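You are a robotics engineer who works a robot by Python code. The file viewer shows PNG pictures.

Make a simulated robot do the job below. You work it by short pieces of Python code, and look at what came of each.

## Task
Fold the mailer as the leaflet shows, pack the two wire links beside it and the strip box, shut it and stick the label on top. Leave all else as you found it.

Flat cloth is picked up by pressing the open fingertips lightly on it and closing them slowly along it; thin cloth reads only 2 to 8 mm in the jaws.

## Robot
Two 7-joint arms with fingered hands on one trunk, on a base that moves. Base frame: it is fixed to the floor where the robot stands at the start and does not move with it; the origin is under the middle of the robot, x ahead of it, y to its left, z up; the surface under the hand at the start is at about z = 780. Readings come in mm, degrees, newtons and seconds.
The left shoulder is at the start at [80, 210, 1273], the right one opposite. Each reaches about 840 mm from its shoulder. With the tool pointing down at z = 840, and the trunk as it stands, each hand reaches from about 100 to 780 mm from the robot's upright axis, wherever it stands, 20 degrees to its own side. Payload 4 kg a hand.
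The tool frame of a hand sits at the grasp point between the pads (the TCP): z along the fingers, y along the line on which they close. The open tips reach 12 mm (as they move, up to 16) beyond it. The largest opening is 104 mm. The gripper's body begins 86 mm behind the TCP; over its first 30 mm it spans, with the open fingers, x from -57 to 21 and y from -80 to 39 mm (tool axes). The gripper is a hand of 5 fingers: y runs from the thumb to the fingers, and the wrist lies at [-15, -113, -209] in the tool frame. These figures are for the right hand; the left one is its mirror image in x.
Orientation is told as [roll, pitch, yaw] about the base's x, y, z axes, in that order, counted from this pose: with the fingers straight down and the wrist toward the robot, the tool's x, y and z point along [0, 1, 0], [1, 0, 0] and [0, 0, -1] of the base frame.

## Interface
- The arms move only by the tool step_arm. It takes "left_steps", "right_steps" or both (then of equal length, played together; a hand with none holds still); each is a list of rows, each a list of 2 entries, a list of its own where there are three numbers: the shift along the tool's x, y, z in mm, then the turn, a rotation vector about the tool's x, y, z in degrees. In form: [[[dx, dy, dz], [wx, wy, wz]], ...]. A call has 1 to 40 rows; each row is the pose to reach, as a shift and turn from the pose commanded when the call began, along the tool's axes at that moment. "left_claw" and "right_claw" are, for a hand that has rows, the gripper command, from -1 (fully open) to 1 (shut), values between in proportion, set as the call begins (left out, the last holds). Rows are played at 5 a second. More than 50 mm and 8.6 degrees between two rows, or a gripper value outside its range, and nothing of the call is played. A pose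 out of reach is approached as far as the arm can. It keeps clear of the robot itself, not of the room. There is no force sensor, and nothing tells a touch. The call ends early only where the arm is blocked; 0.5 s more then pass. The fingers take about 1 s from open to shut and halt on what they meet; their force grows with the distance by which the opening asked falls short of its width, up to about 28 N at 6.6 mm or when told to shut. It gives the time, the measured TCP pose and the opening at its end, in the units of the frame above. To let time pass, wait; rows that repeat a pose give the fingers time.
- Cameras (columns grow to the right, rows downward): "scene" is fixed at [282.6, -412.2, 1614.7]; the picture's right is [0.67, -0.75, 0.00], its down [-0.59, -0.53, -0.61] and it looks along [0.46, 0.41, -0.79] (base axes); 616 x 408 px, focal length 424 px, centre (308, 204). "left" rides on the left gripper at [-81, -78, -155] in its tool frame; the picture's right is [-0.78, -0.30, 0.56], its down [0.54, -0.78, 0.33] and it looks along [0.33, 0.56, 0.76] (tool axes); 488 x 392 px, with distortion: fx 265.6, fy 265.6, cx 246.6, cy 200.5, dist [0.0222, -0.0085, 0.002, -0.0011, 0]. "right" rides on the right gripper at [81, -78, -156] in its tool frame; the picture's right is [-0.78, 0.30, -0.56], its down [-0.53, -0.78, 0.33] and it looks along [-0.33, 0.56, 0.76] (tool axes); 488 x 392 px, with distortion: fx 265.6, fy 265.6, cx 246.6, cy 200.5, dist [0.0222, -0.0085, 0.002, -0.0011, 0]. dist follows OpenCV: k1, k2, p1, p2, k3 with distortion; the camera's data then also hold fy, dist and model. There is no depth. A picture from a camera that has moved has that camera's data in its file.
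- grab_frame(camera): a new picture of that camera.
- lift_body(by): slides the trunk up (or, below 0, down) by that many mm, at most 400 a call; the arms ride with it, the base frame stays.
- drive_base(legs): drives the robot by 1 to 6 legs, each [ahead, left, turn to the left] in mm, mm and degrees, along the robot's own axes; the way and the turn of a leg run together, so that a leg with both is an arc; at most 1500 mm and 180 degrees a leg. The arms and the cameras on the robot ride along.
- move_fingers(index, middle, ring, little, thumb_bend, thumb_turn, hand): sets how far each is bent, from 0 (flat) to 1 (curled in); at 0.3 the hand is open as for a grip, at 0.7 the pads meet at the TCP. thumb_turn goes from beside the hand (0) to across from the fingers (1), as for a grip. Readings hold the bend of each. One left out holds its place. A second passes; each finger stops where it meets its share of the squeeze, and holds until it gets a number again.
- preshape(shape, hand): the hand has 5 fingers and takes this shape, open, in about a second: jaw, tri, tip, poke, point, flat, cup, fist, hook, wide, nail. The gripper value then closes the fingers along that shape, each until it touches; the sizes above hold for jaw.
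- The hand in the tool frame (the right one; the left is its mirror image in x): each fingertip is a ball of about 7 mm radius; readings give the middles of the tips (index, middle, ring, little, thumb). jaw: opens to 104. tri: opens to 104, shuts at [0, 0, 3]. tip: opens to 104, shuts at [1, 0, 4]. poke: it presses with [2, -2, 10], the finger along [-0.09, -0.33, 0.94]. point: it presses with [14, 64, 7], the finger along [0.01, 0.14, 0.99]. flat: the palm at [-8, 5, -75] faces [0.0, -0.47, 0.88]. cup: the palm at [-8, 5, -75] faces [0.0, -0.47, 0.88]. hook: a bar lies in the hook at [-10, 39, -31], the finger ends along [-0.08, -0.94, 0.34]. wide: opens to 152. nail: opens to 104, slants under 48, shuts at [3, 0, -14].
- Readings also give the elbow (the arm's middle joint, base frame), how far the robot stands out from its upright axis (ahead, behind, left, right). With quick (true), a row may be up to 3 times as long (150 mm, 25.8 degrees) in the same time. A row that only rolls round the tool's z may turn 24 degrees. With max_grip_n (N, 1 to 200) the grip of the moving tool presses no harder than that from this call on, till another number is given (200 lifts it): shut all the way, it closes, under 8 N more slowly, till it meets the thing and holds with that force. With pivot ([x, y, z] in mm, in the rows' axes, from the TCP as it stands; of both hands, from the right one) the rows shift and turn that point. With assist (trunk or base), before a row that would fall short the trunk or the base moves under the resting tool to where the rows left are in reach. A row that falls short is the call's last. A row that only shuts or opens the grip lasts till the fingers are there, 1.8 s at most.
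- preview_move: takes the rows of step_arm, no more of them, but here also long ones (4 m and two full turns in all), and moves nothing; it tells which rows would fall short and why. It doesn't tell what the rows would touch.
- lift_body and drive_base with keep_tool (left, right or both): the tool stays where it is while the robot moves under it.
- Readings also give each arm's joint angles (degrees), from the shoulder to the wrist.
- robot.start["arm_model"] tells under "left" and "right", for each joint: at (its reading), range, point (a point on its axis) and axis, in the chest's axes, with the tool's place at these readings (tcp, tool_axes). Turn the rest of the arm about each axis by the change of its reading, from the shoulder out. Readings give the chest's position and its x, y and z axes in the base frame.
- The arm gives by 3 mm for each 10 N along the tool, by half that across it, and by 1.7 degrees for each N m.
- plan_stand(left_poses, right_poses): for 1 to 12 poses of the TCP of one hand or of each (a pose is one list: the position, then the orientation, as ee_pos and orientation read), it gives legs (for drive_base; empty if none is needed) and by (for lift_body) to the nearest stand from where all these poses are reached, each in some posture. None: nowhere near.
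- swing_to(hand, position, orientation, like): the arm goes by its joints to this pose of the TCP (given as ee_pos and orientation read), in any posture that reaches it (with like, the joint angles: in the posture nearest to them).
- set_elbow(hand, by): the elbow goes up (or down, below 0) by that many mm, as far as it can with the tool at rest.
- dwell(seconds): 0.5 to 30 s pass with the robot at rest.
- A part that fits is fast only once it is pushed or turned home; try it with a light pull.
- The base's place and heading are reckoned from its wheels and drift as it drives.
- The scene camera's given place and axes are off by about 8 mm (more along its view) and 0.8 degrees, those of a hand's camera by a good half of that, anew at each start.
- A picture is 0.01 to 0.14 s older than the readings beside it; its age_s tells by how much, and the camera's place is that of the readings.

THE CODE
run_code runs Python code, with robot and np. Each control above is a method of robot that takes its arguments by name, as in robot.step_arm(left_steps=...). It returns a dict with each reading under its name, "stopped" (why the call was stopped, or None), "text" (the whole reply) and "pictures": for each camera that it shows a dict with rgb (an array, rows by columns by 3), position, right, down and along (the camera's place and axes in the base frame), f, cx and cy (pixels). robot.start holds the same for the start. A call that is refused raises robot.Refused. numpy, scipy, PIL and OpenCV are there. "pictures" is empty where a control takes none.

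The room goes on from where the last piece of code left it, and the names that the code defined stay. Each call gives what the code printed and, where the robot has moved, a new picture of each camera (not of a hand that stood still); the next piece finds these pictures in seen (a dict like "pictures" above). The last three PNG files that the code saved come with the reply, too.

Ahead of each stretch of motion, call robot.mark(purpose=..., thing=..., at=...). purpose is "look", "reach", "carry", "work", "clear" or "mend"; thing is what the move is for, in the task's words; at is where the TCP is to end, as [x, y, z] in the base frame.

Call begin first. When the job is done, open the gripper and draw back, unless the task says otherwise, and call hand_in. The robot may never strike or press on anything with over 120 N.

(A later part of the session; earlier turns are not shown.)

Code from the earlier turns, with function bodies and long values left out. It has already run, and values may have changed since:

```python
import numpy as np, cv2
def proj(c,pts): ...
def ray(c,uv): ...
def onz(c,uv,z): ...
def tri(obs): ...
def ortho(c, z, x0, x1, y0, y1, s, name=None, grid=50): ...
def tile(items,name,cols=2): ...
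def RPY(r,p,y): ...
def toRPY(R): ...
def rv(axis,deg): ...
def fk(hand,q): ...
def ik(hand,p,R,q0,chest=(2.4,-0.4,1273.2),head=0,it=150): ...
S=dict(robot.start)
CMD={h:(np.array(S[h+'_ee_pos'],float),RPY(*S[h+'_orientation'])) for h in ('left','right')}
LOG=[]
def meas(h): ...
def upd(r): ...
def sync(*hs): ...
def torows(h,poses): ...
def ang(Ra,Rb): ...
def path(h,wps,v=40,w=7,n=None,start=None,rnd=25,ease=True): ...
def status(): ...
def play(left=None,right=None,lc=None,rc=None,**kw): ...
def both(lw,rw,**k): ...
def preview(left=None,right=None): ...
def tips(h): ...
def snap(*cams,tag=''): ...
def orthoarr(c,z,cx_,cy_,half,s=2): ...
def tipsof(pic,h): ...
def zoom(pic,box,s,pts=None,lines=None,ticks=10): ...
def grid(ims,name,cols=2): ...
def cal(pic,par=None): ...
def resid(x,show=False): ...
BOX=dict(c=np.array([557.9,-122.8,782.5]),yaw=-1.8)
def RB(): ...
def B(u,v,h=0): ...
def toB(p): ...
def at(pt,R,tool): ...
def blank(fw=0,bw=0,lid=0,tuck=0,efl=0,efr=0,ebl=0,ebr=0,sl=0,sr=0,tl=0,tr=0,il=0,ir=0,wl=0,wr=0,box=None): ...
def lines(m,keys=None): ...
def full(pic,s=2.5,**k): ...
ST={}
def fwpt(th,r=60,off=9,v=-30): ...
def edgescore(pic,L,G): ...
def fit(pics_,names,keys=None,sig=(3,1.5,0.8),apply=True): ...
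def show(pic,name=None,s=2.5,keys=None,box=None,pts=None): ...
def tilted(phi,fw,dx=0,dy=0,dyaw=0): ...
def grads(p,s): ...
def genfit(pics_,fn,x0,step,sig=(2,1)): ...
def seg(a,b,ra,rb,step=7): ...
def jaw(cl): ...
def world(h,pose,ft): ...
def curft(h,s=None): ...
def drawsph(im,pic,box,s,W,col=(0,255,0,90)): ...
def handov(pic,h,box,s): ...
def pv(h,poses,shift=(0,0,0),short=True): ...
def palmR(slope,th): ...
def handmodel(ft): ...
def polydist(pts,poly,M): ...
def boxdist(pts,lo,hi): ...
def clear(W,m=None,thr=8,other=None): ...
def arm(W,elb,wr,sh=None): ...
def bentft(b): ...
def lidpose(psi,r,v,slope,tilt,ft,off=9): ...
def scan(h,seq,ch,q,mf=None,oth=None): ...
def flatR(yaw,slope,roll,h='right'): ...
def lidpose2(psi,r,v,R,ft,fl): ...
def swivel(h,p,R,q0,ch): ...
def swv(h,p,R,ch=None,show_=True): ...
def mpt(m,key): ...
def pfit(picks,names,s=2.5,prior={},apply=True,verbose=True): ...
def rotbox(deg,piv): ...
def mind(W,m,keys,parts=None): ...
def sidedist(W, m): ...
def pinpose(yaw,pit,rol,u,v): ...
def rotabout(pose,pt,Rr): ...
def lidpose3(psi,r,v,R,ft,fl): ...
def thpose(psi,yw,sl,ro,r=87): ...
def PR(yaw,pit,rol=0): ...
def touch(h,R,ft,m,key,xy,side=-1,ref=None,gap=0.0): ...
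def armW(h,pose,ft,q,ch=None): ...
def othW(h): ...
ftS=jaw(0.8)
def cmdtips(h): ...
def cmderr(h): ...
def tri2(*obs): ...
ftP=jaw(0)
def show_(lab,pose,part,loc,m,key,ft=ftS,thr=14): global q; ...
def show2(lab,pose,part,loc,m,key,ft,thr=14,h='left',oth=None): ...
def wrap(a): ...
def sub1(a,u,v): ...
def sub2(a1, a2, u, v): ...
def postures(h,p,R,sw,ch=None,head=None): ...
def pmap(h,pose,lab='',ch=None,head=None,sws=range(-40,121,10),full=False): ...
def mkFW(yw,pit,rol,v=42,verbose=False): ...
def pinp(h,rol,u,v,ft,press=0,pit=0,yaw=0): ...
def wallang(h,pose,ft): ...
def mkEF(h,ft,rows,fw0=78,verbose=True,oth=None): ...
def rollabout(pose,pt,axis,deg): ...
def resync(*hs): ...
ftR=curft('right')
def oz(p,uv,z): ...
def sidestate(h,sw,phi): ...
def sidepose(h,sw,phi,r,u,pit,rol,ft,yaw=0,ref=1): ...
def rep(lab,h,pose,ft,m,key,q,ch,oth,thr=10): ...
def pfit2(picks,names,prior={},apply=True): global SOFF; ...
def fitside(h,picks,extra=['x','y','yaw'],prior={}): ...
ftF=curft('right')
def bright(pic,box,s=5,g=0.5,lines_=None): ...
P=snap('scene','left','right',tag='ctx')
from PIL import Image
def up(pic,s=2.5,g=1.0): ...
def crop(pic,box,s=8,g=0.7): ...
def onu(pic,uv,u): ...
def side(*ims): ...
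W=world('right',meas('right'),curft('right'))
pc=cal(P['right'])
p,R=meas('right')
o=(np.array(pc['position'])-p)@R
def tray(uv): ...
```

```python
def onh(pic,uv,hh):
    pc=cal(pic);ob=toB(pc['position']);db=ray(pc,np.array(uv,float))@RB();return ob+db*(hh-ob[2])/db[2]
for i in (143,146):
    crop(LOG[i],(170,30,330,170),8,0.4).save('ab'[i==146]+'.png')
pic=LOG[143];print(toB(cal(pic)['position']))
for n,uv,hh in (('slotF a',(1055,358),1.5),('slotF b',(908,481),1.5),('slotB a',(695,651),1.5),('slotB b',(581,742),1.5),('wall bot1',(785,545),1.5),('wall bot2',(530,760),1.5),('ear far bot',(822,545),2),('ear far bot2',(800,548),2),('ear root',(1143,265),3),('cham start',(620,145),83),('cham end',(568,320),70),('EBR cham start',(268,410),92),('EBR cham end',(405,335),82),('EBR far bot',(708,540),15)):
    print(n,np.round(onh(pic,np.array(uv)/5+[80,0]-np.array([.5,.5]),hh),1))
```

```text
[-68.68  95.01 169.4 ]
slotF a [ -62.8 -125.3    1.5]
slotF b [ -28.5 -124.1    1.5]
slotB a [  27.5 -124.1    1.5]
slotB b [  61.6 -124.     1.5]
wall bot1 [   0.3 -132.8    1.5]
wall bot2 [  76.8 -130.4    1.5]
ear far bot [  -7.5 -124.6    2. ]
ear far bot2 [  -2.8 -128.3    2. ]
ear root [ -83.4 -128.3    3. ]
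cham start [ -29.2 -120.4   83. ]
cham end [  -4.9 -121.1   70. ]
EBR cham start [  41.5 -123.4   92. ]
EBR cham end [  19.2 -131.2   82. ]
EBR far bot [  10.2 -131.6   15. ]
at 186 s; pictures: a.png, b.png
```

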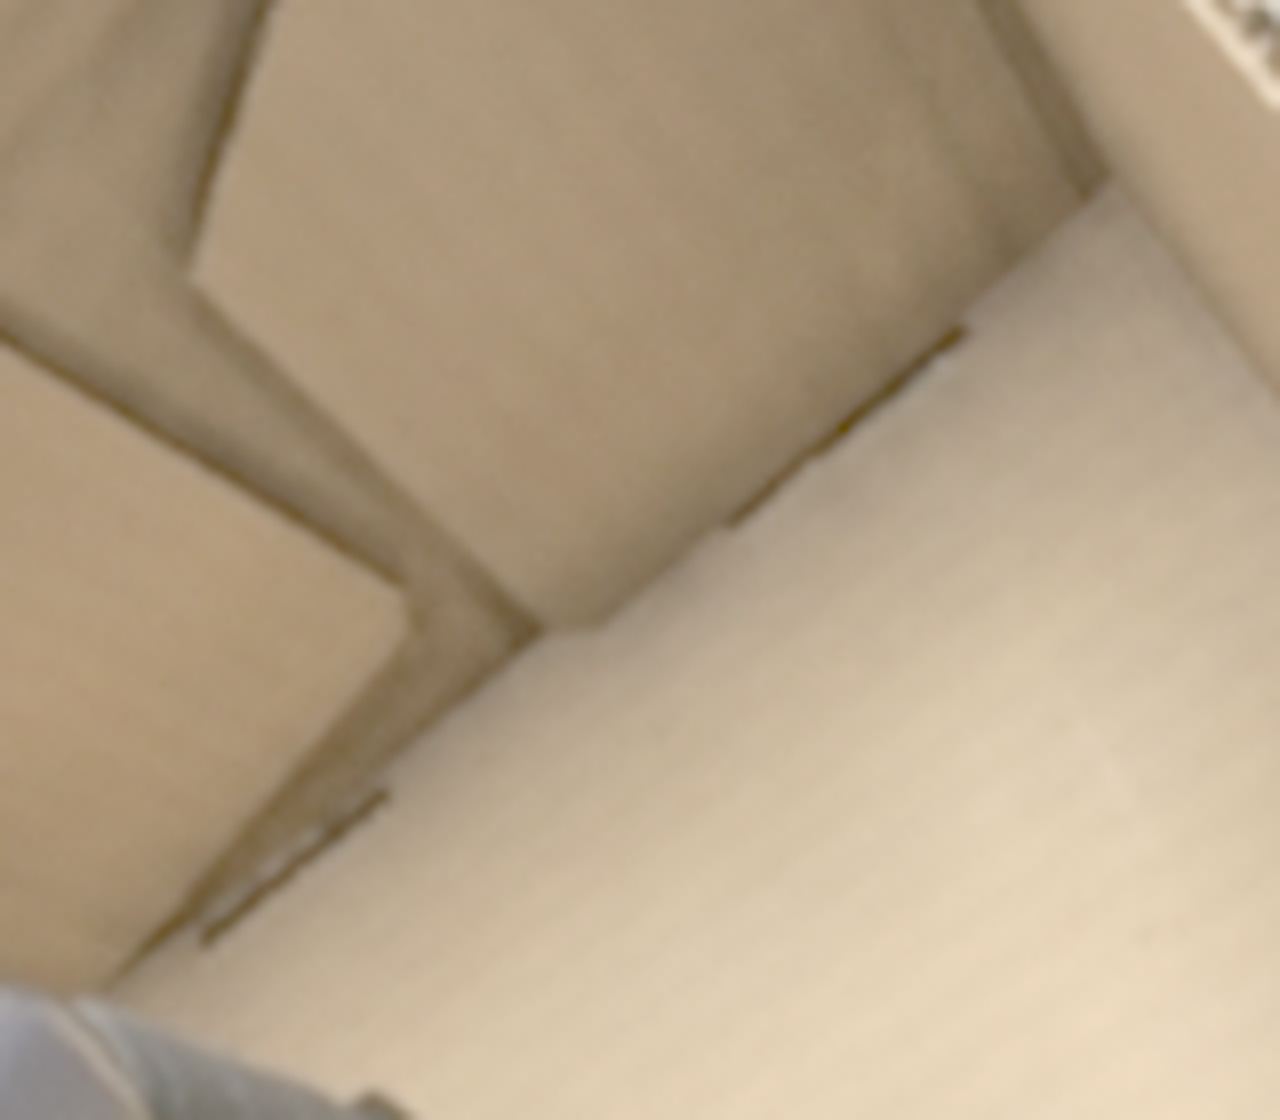

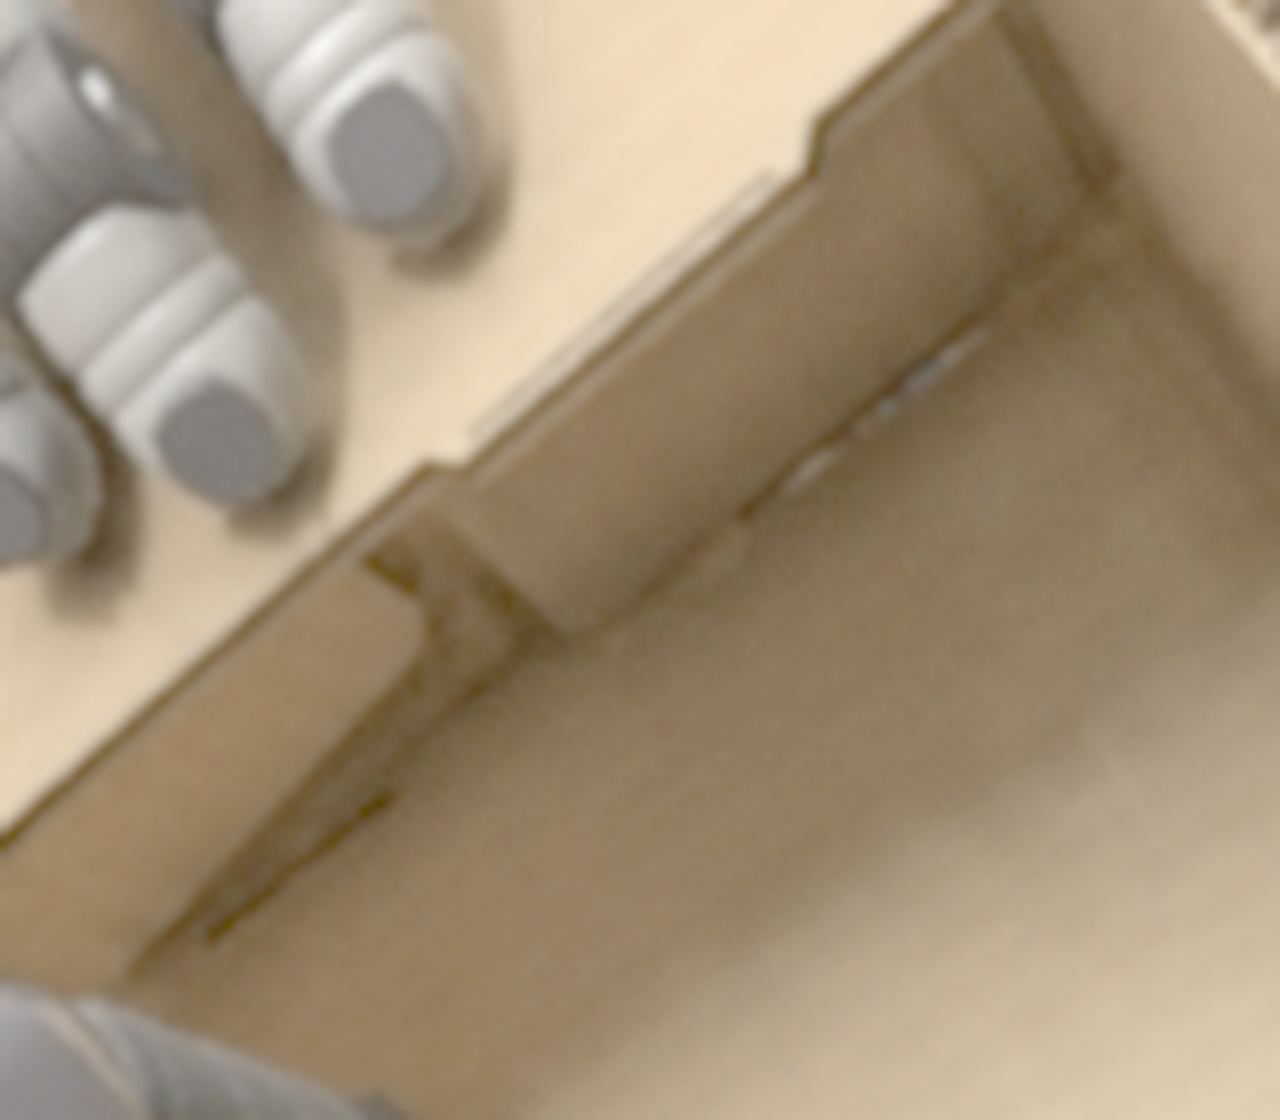

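```python
HW=133.0
ftO=jaw(-1)
oth=othW('right') if False else world('left',meas('left'),curft('left'))
BK=[]
for sw,phi,r,pit in ((89,130,68,-3),(89,115,68,0),(89,95,66,4)):
    pose,part,loc,m=sidepose('right',sw,phi,r,-17,pit,0,ftO,0,1)
    show2('%d/%d'%(sw,phi),pose,part,loc,m,'ir',ftO,h='right',oth=oth);print(np.round(toB(pose[0])))
    BK.append(pose)
print(np.round(CMD['right'][0]),np.round(toB(CMD['right'][0])))
print(pv('right',BK))
```

```text
89/130 [ 453. -164.  846.] middle [-17. -68.  -8.] next 1 wr [ 473. -265. 1061.] 
[ -28. -129.   64.]
89/115 [ 452. -157.  860.] middle [-17. -68.  -9.] next 1 wr [ 473. -269. 1069.] 
[ -28. -123.   78.]
89/95 [ 452. -157.  881.] middle [-17. -66.  -8.] next 1 wr [ 474. -284. 1081.] 
[ -28. -123.   98.]
[ 454. -162.  824.] [ -27. -128.   41.]
every row is in reach
at 186 s; pictures: scene
```

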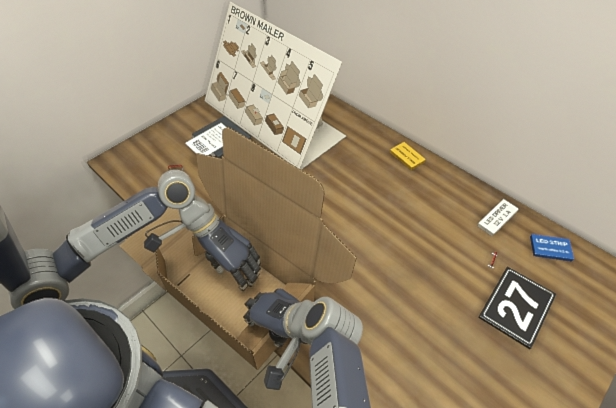

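```python
robot.mark(purpose='mend',thing='mailer: right roll flap stalled, ease it back to free the ear',at=BK[2][0].tolist())
wp=[(BK[0][0]+[0,-2,-8],BK[0][1]),(BK[1][0]+[0,0,-4],BK[1][1]),(BK[2][0]+[0,0,-3],BK[2][1])]
play(right=path('right',wp,v=9,n=8),rc=-1)
status();P=snap(tag='eased95')
crop(P['left'],(80,0,340,190),5,0.45).save('a.png');crop(P['right'],(100,100,380,330),4,0.6).save('b.png')
```

```text
left [491.8   7.9 795.1] [  0.3  -0.3 -83. ] err [-1.2  1.1  6.7] dang [ 0.7 -0.2  0.3] gap 51.3 q [-32.0, 4.7, 15.6, 96.0, 32.8, -85.0, -65.5] elb [210.8, 202.9, 928.9]
right [ 451.7 -158.   876.8] [-0.3 -3.8 93.1] err [-0.6 -0.7 -0.9] dang [-0.2 -0.3  0.2] gap 95.1 q [73.3, 76.9, -116.6, 110.6, 107.5, -48.7, -69.9] elb [285.1, -495.9, 1167.2]
t 189.3 chest [131.8, -2.0, 1230.5] [126.8, 1.9, 0.3]
at 191 s; pictures: scene, right, a.png, b.png
```

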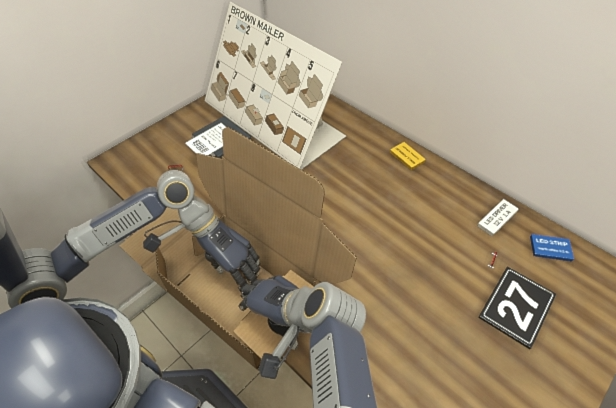

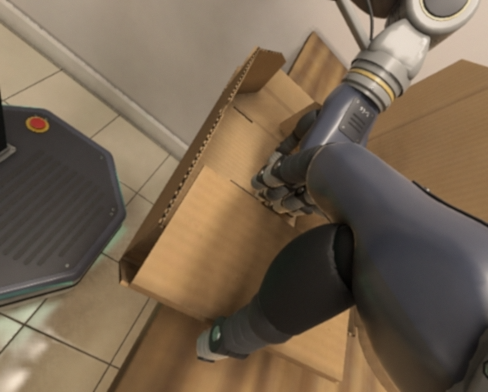

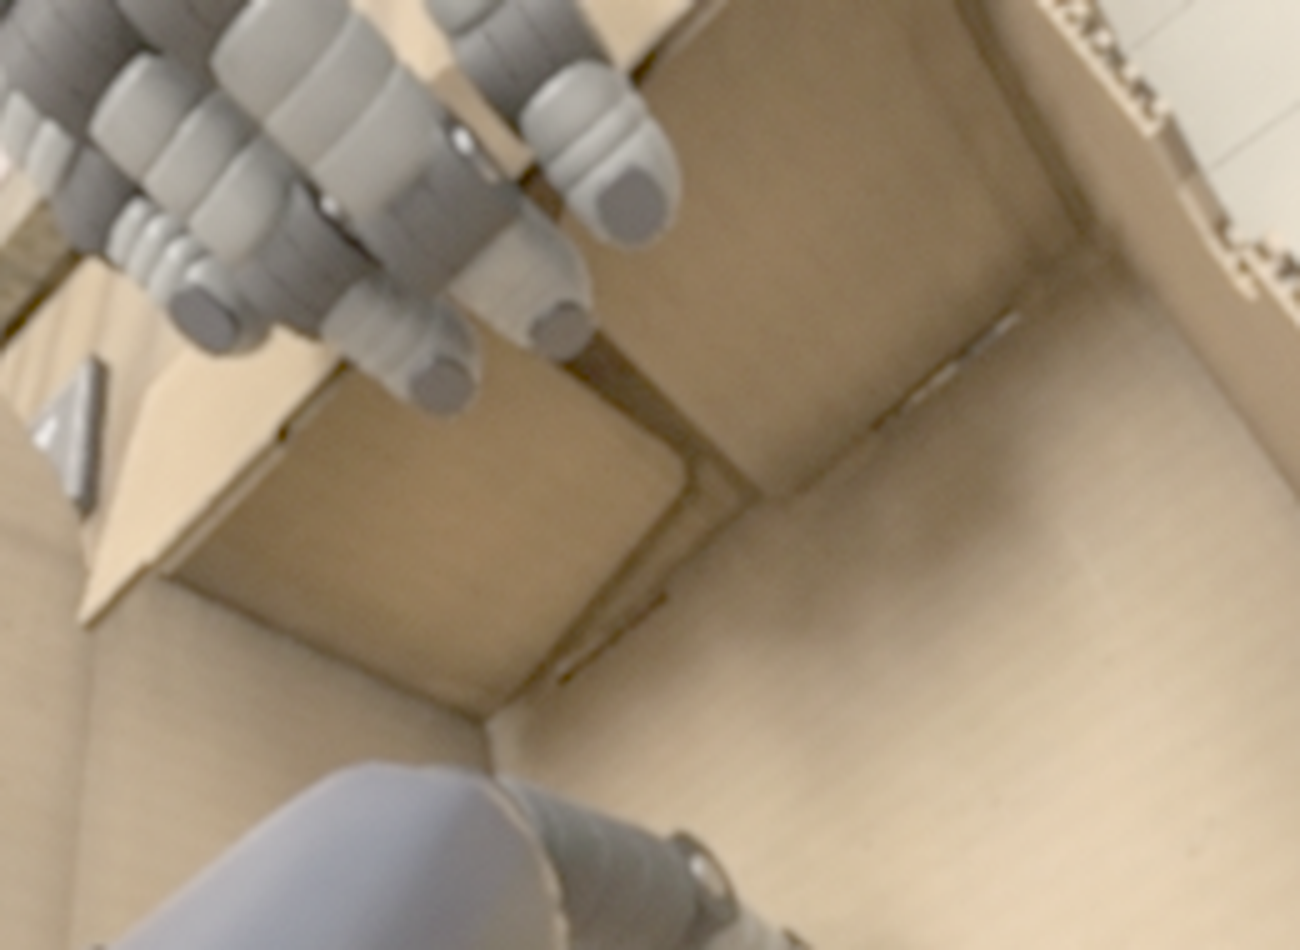

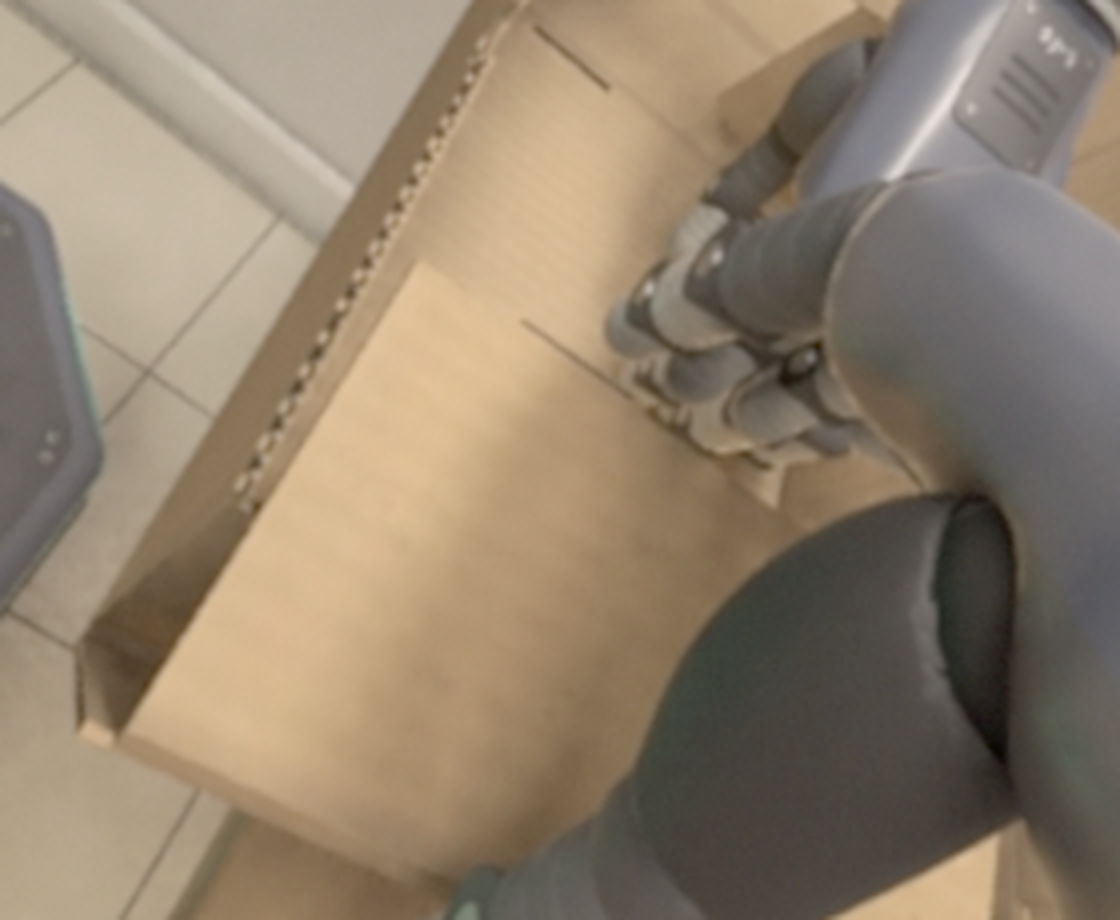

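```python
ST.update(sr=72,tr=42,ir=42,efr=94)
show(P['left'],'a.png');show(P['right'],'b.png');show(P['scene'],'c.png',s=5,box=(130,200,380,400))
```

```text
at 191 s; pictures: a.png, b.png, c.png
```

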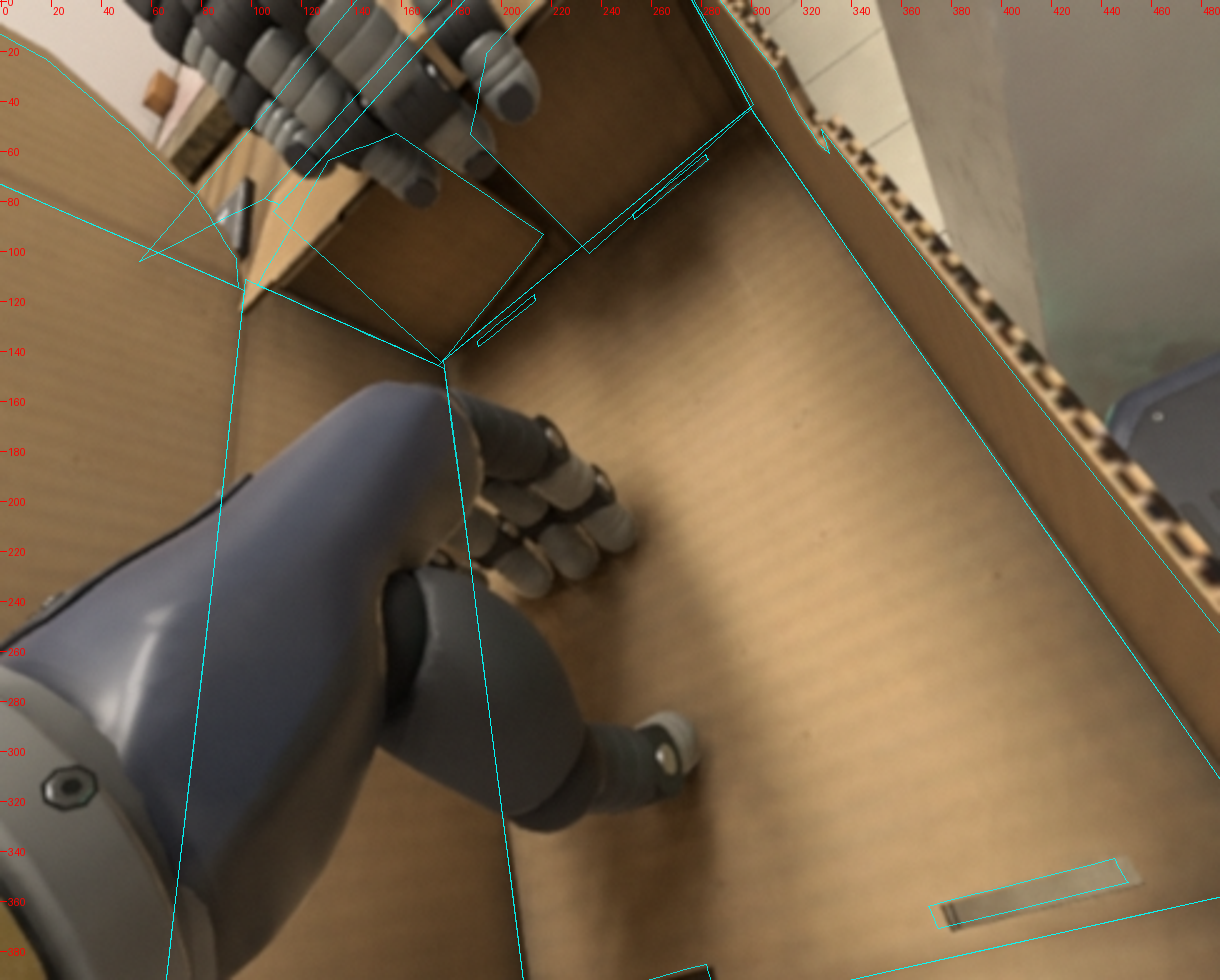

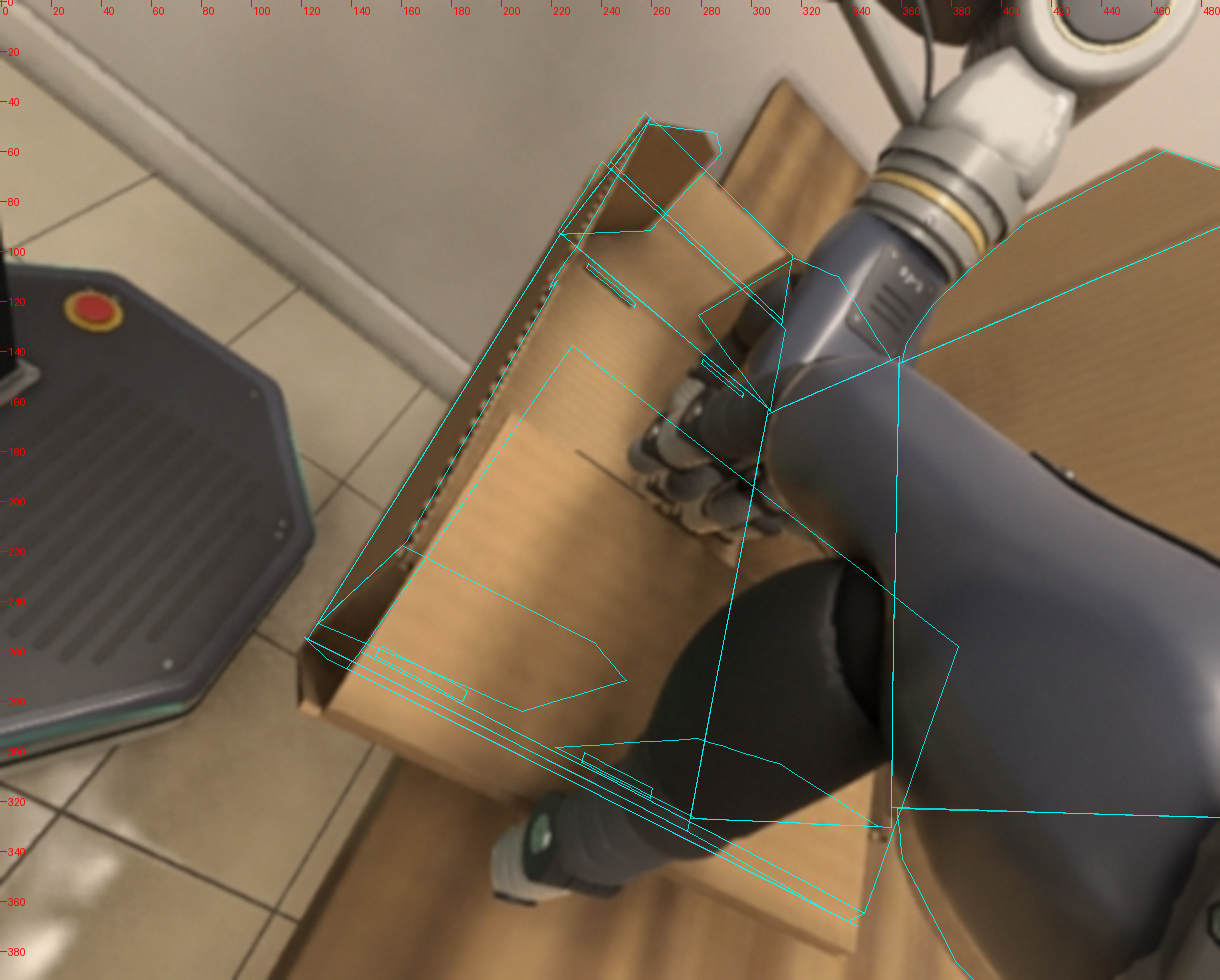

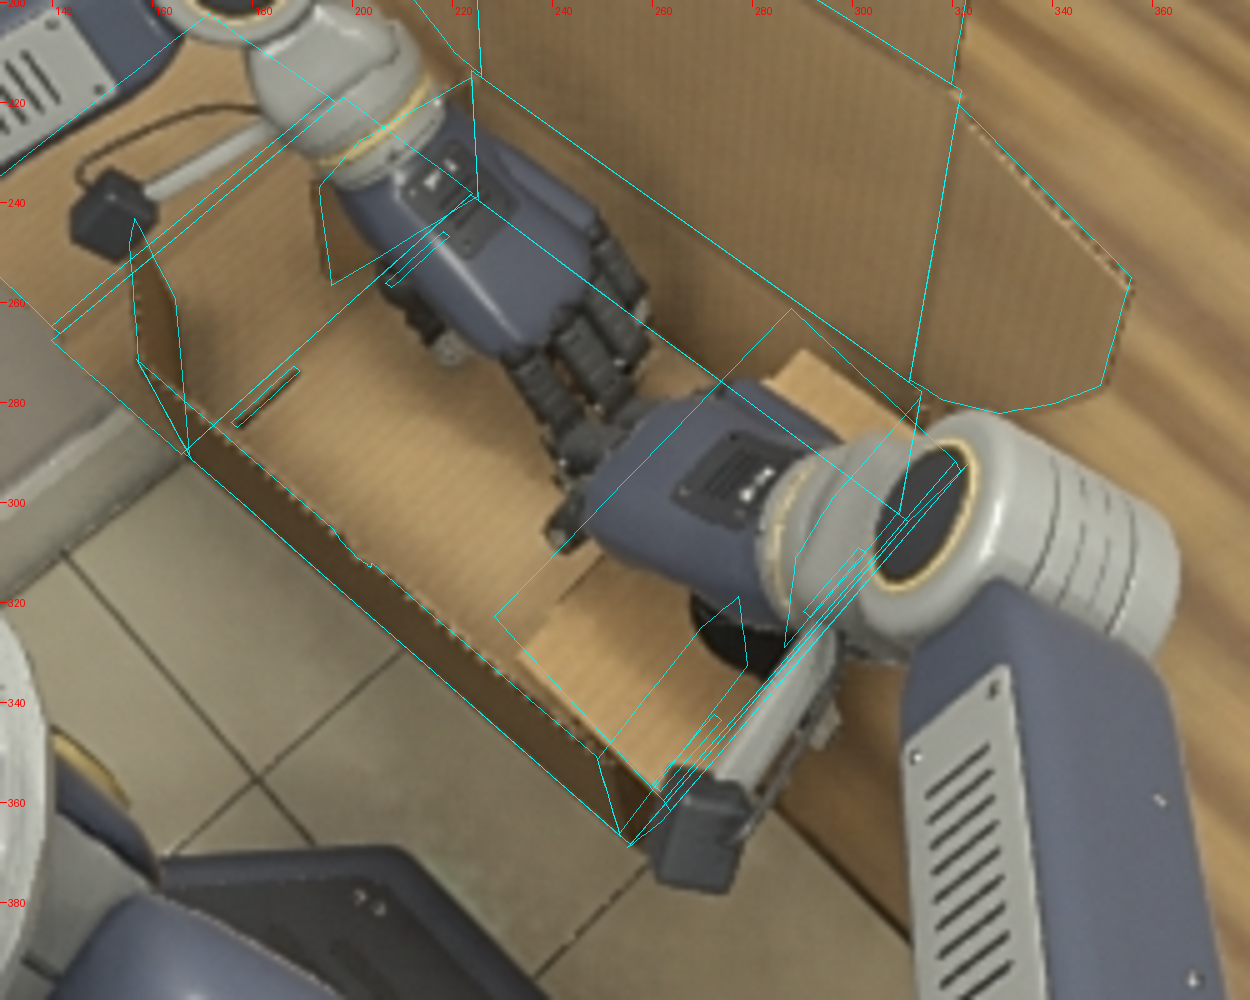

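```python
picks=[(P['left'],{('ir',2):(240,312),('bw',0):(443,360),('slot1-1',0):(943,905),('slot1-1',1):(1128,857),('fw',4):(833,152),('slot-11',0):(532,299),('slot-11',1):(480,341),('slot-1-1',0):(637,215),('slot-1-1',1):(710,158)}),
(P['right'],{('ir',1):(513,413),('sr',1):(302,706),('sr',0):(302,648),('fw',1):(405,563),('ir',0):(322,712),('lid',0):(893,835),('bw',2):(898,358)}),
(P['scene'],{('ir',1):(584,828.5),('ir',2):(727.5,675),('sr',0):(642,922),('wr',4):(891,641),('lid',1):(804,547)})]
pfit2(picks,['x','y','yaw','sr','tr','ir','fw','bw'],prior={'tr':10,'ir':10})
m=blank(**ST)
for k in ('sr','ir','efr','ebr'): print(k,np.round([toB(p) for p in m[k][:-1]]).tolist())
print(np.round([toB(t) for t in tips('right')]))
```

```text
c [472.78 -33.32 782.5 ] yaw 3.4 tilt [0 0] scene off [ 1.9 -0.5] {'fw': 90.6, 'bw': 79.2, 'lid': 0.0, 'wr': 1.0, 'ebr': 86.4, 'efl': 35.0, 'ebl': 84.0, 'efr': 94.0, 'sr': 65.3, 'tr': 31.4, 'ir': 76.8}
rms 4.05 [('left', ('bw', 0), [0.8, 3.8]), ('left', ('fw', 4), [-4.1, -5.6]), ('left', ('slot-11', 1), [-0.4, 2.7]), ('right', ('sr', 0), [0.2, -4.0]), ('right', ('fw', 1), [0.4, -7.9]), ('right', ('lid', 0), [0.4, -11.4]), ('scene', ('wr', 4), [-4.7, 18.4]), ('scene', ('lid', 1), [3.0, -3.4])]
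sr [[-88.0, -133.0, 0.0], [-88.0, -171.0, 82.0], [88.0, -171.0, 82.0], [88.0, -133.0, 0.0]]
ir [[-83.0, -170.0, 88.0], [-80.0, -84.0, 98.0], [80.0, -84.0, 98.0], [83.0, -170.0, 88.0]]
efr [[-86.0, -128.0, 3.0], [-5.0, -122.0, 2.0], [-4.0, -122.0, 69.0], [-25.0, -124.0, 82.0], [-85.0, -128.0, 83.0]]
ebr [[87.0, -128.0, 3.0], [7.0, -133.0, 18.0], [19.0, -133.0, 84.0], [43.0, -131.0, 94.0], [102.0, -128.0, 83.0]]
[[ -34.  -64.   96.]
 [ -17.  -63.   94.]
 [  -1.  -65.   99.]
 [  15.  -68.  117.]
 [ -29. -182.   89.]]
at 191 s; pictures: none, as the robot has not moved
```

```python
def fp(h,u,v,hh,pit,ft,ref=1,rol=0,yaw=0):
    s=1 if h=='left' else -1
    return at(B(u,v,hh),PR(-s*(90+yaw)+BOX['yaw'],pit,-s*rol),ft[ref]*[-s,1,1])
ftO=curft('right');print(ftO)
HK=[fp('right',-24,-65,75,-3,ftO),fp('right',-26,-100,70,-9,ftO),fp('right',-26,-127,70,-10,ftO)]
oth=world('left',meas('left'),curft('left'))
for pose,(sw,ef) in zip(HK,((65,94),(52,94),(38,82))):
    m=blank(**{**ST,'sr':sw,'efr':ef});W=world('right',pose,ftO)
    print(np.round(toB(pose[0])),clear(W,m,thr=6,other=oth),np.round([toB(pose[0]+pose[1]@t) for t in ftO]).tolist())
print(pv('right',HK))
robot.mark(purpose='mend',thing='mailer: draw the front right ear out against the side wall line',at=HK[-1][0].tolist())
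play(right=path('right',HK,v=12,rnd=10))
status();P=snap(tag='hooked')
crop(P['left'],(80,0,340,190),5,0.5).save('a.png');crop(P['right'],(100,100,400,392),4,0.6).save('b.png')
```

```text
[[  6.3  59.    2. ]
 [-11.3  59.9   4. ]
 [-27.4  58.9  -0.2]
 [-42.7  57.  -18.7]
 [  0.4 -58.7   1.4]]
[ -35. -125.   82.] thumb-sr 3, thumb-tr 2, thumb-ir 2 [[-42.0, -66.0, 77.0], [-24.0, -65.0, 75.0], [-8.0, -66.0, 79.0], [7.0, -67.0, 98.0], [-36.0, -183.0, 84.0]]
[ -37. -159.   83.] index-ir -2, middle-ir 4, ring-ir 1, little-ir -6 [[-44.0, -101.0, 72.0], [-26.0, -100.0, 70.0], [-10.0, -100.0, 74.0], [5.0, -99.0, 93.0], [-38.0, -217.0, 91.0]]
[ -37. -185.   84.] index-efr -3, index-ir -3, middle-efr 0, middle-ir 3, ring-efr 2, ring-ir 1, little-ir -5 [[-44.0, -128.0, 72.0], [-26.0, -127.0, 70.0], [-10.0, -127.0, 74.0], [5.0, -126.0, 93.0], [-38.0, -243.0, 93.0]]
every row is in reach
left [494.1   8.  795.1] [  0.4  -0.2 -83.2] err [1.1 1.2 6.7] dang [ 0.8 -0.3  0.1] gap 52.7 q [-31.9, 4.8, 15.6, 96.0, 32.7, -85.0, -65.7] elb [213.4, 200.3, 927.6]
right [ 444.7 -219.8  867.6] [-0.1 10.1 93.3] err [-1.7  0.7  0.8] dang [-0.1 -0.1 -0. ] gap 94.3 q [72.3, 86.7, -120.6, 113.2, 100.1, -47.8, -62.6] elb [291.2, -500.2, 1220.5]
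t 195.8 chest [131.1, -1.4, 1228.9] [126.8, 1.9, 0.3]
at 198 s; pictures: scene, right, a.png, b.png
```

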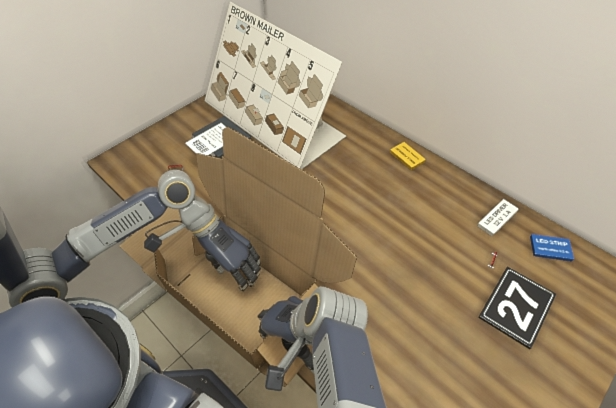

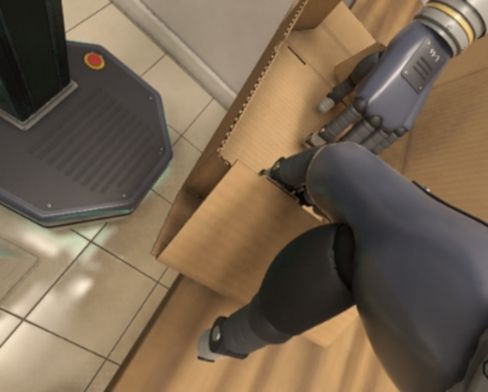

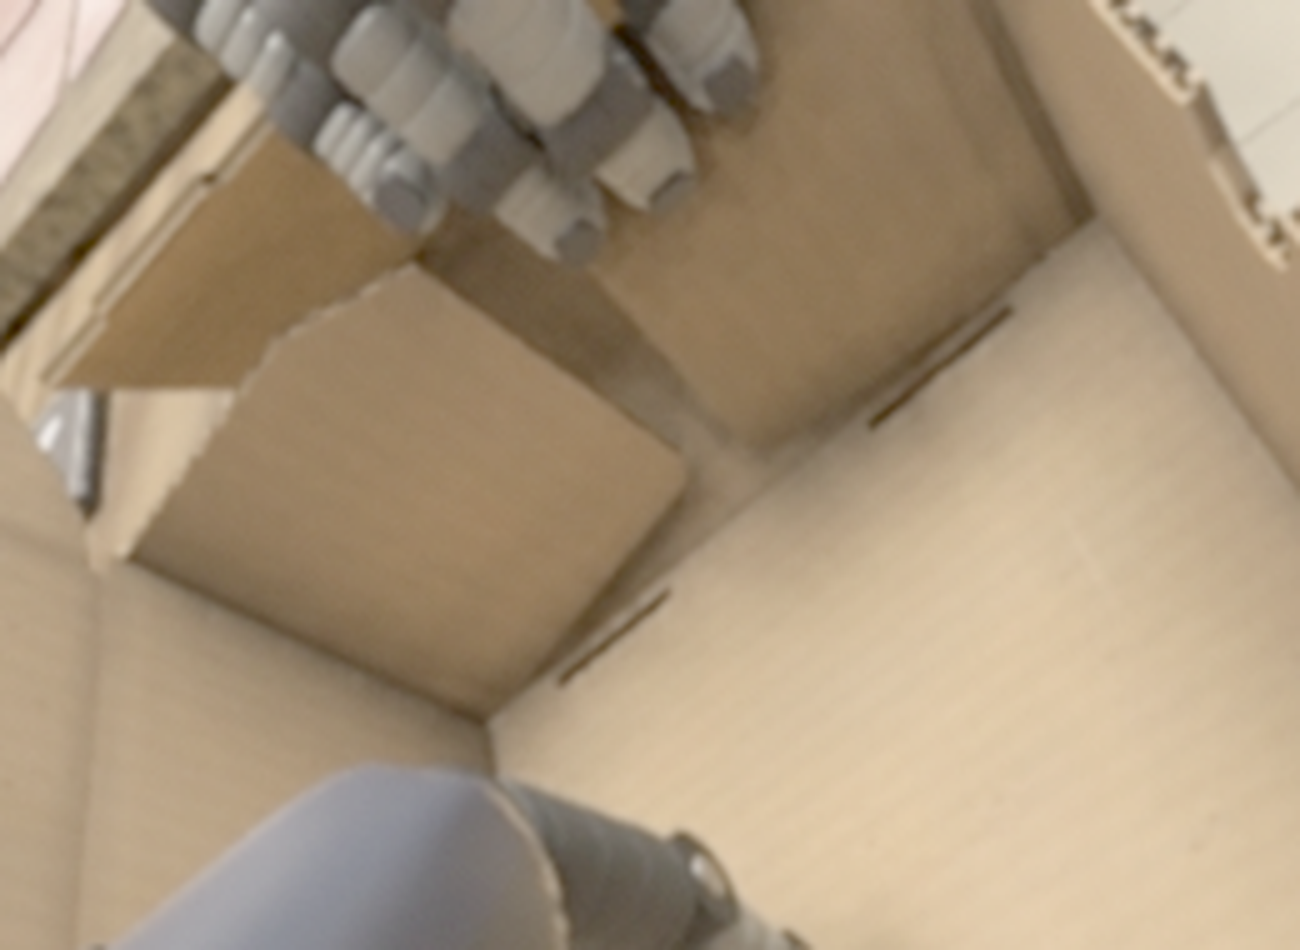

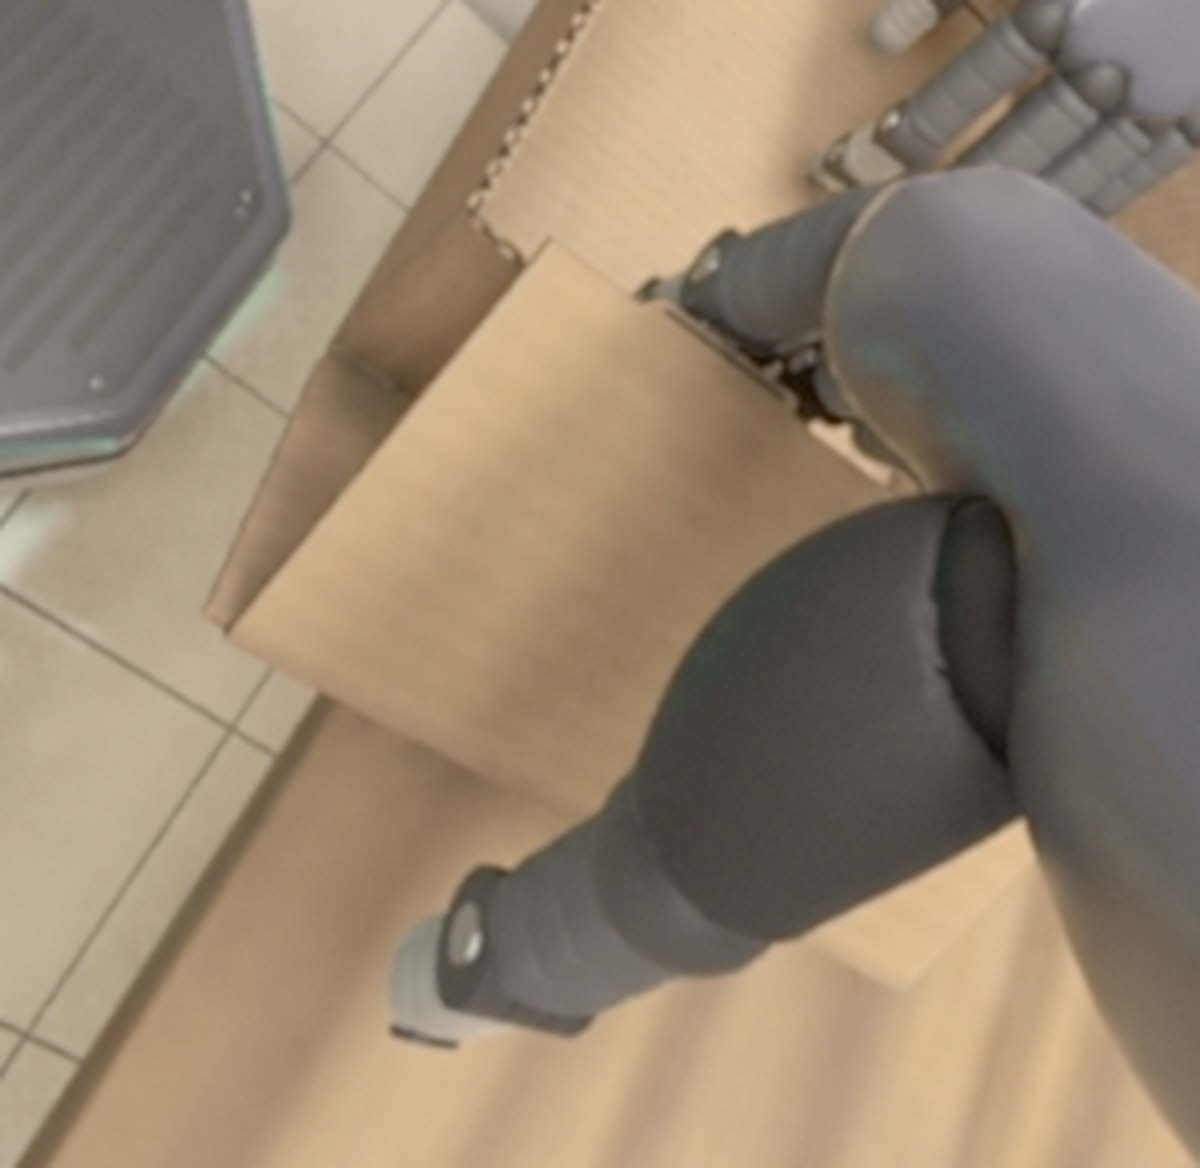

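```python
pic=P['left']
for n,uv,hh in (('slotF a',(1012,313),1.5),('slotF b',(872,430),1.5),('slotB a',(670,596),1.5),('slotB b',(562,686),1.5),('crease',(750,495),1.5),('ear far bot',(762,457),4.5),('ear root',(1092,220),4.5),('EBR far bot',(686,485),18)):
    print(n,np.round(onh(pic,np.array(uv)/5+[80,0]-np.array([.5,.5]),hh),1))
def tp(h,sw,s_,u,pit,ft,off=0):
    """thumb tip on the outside of the side wall"""
    s=1 if h=='left' else -1;a=np.radians(sw);d=9.5-off
    return fp(h,u,s*(HW+s_*np.cos(a)+d*np.sin(a)),s_*np.sin(a)-d*np.cos(a),pit,ft,ref=4)
RET=[fp('right',-26,-131,70,-10,ftO),fp('right',-24,-92,78,-4,ftO),fp('right',-20,-78,108,12,ftO)]
RS=[(60,72,30),(72,70,26),(82,67,22),(91,64,18)]
RET+=[tp('right',sw,s_,-24,pit,ftO) for sw,s_,pit in RS]
for pose,sw in zip(RET,[38,55,58]+[r[0] for r in RS]):
    m=blank(**{**ST,'sr':sw,'efr':87,'tr':45,'ir':63});W=world('right',pose,ftO)
    print(sw,np.round(toB(pose[0])),clear(W,m,thr=10,other=oth),np.round([toB(pose[0]+pose[1]@t) for t in ftO[[1,4]]]).tolist())
print(pv('right',RET))
```

```text
slotF a [ -62.2 -127.4    1.5]
slotF b [ -27.5 -127.3    1.5]
slotB a [  29.1 -127.8    1.5]
slotB b [  63.3 -127.7    1.5]
crease [   2.9 -137.4    1.5]
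ear far bot [  -3.9 -140.8    4.5]
ear root [ -82.8 -129.4    4.5]
EBR far bot [   8.9 -130.2   18. ]
38 [ -37. -189.   84.] index-efr -7, index-ir -8, middle-efr -8, middle-ir -2, ring-efr -7, ring-ir -3, little-ebr 8, little-ir -8 [[-26.0, -131.0, 70.0], [-38.0, -247.0, 93.0]]
55 [ -35. -151.   86.] index-ir -3, middle-ir 3, ring-ir -1, little-ir -4 [[-24.0, -92.0, 78.0], [-36.0, -210.0, 89.0]]
58 [ -31. -137.   99.] index-ir 9, middle-ir 9, ring-ir 9, thumb-sr 7, thumb-tr 6, thumb-ir 6 [[-20.0, -78.0, 108.0], [-32.0, -195.0, 86.0]]
60 [ -24. -127.   88.] thumb-sr -3, thumb-tr -3, thumb-ir 0 [[-12.0, -73.0, 115.0], [-24.0, -177.0, 58.0]]
72 [ -24. -112.   91.] thumb-sr -1, thumb-tr -1, thumb-ir 4 [[-12.0, -56.0, 113.0], [-24.0, -164.0, 64.0]]
82 [-24. -98.  88.] thumb-sr -0, thumb-tr 1, thumb-ir 6 [[-12.0, -41.0, 107.0], [-24.0, -152.0, 65.0]]
91 [-24. -86.  84.] thumb-efr 1, thumb-sr 0, thumb-tr 4, thumb-ir 9 [[-12.0, -28.0, 98.0], [-24.0, -141.0, 64.0]]
every row is in reach
at 200 s; pictures: scene
```

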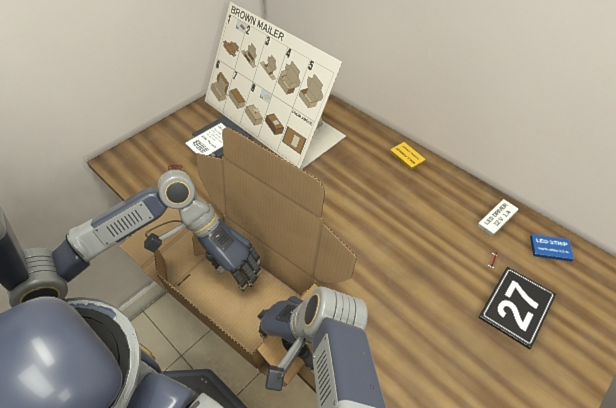

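```python
RET=RET[1:]
RET[-1]=tp('right',90,64,-24,18,ftO)
robot.mark(purpose='work',thing='mailer: raise the right side wall again',at=RET[-1][0].tolist())
play(right=path('right',RET,v=16,w=6,rnd=10))
status();P=snap(tag='wall again')
ST.update(sr=89,tr=45,ir=58,efr=89)
crop(P['left'],(80,0,340,190),5,0.45).save('a.png');show(P['right'],'b.png');show(P['scene'],'c.png',s=5,box=(130,200,380,400))
```

```text
left [493.2   8.9 793.4] [  0.6  -0.3 -83.2] err [0.2 2.1 5. ] dang [ 0.8 -0.5  0.1] gap 53.0 q [-31.6, 4.8, 15.9, 96.0, 32.9, -85.1, -66.4] elb [213.3, 202.7, 931.5]
right [ 454.5 -131.1  867.7] [ -0.3 -15.6  93.1] err [ 0.2 -9.4  1.7] dang [-2.4 -0.4 -0.3] gap 101.9 q [75.9, 68.2, -117.1, 104.4, 116.7, -50.4, -83.5] elb [263.5, -488.9, 1123.0]
t 204.3 chest [131.5, -2.5, 1228.8] [126.8, 1.9, 0.3]
at 204 s; pictures: scene, right, a.png, b.png, c.png
```

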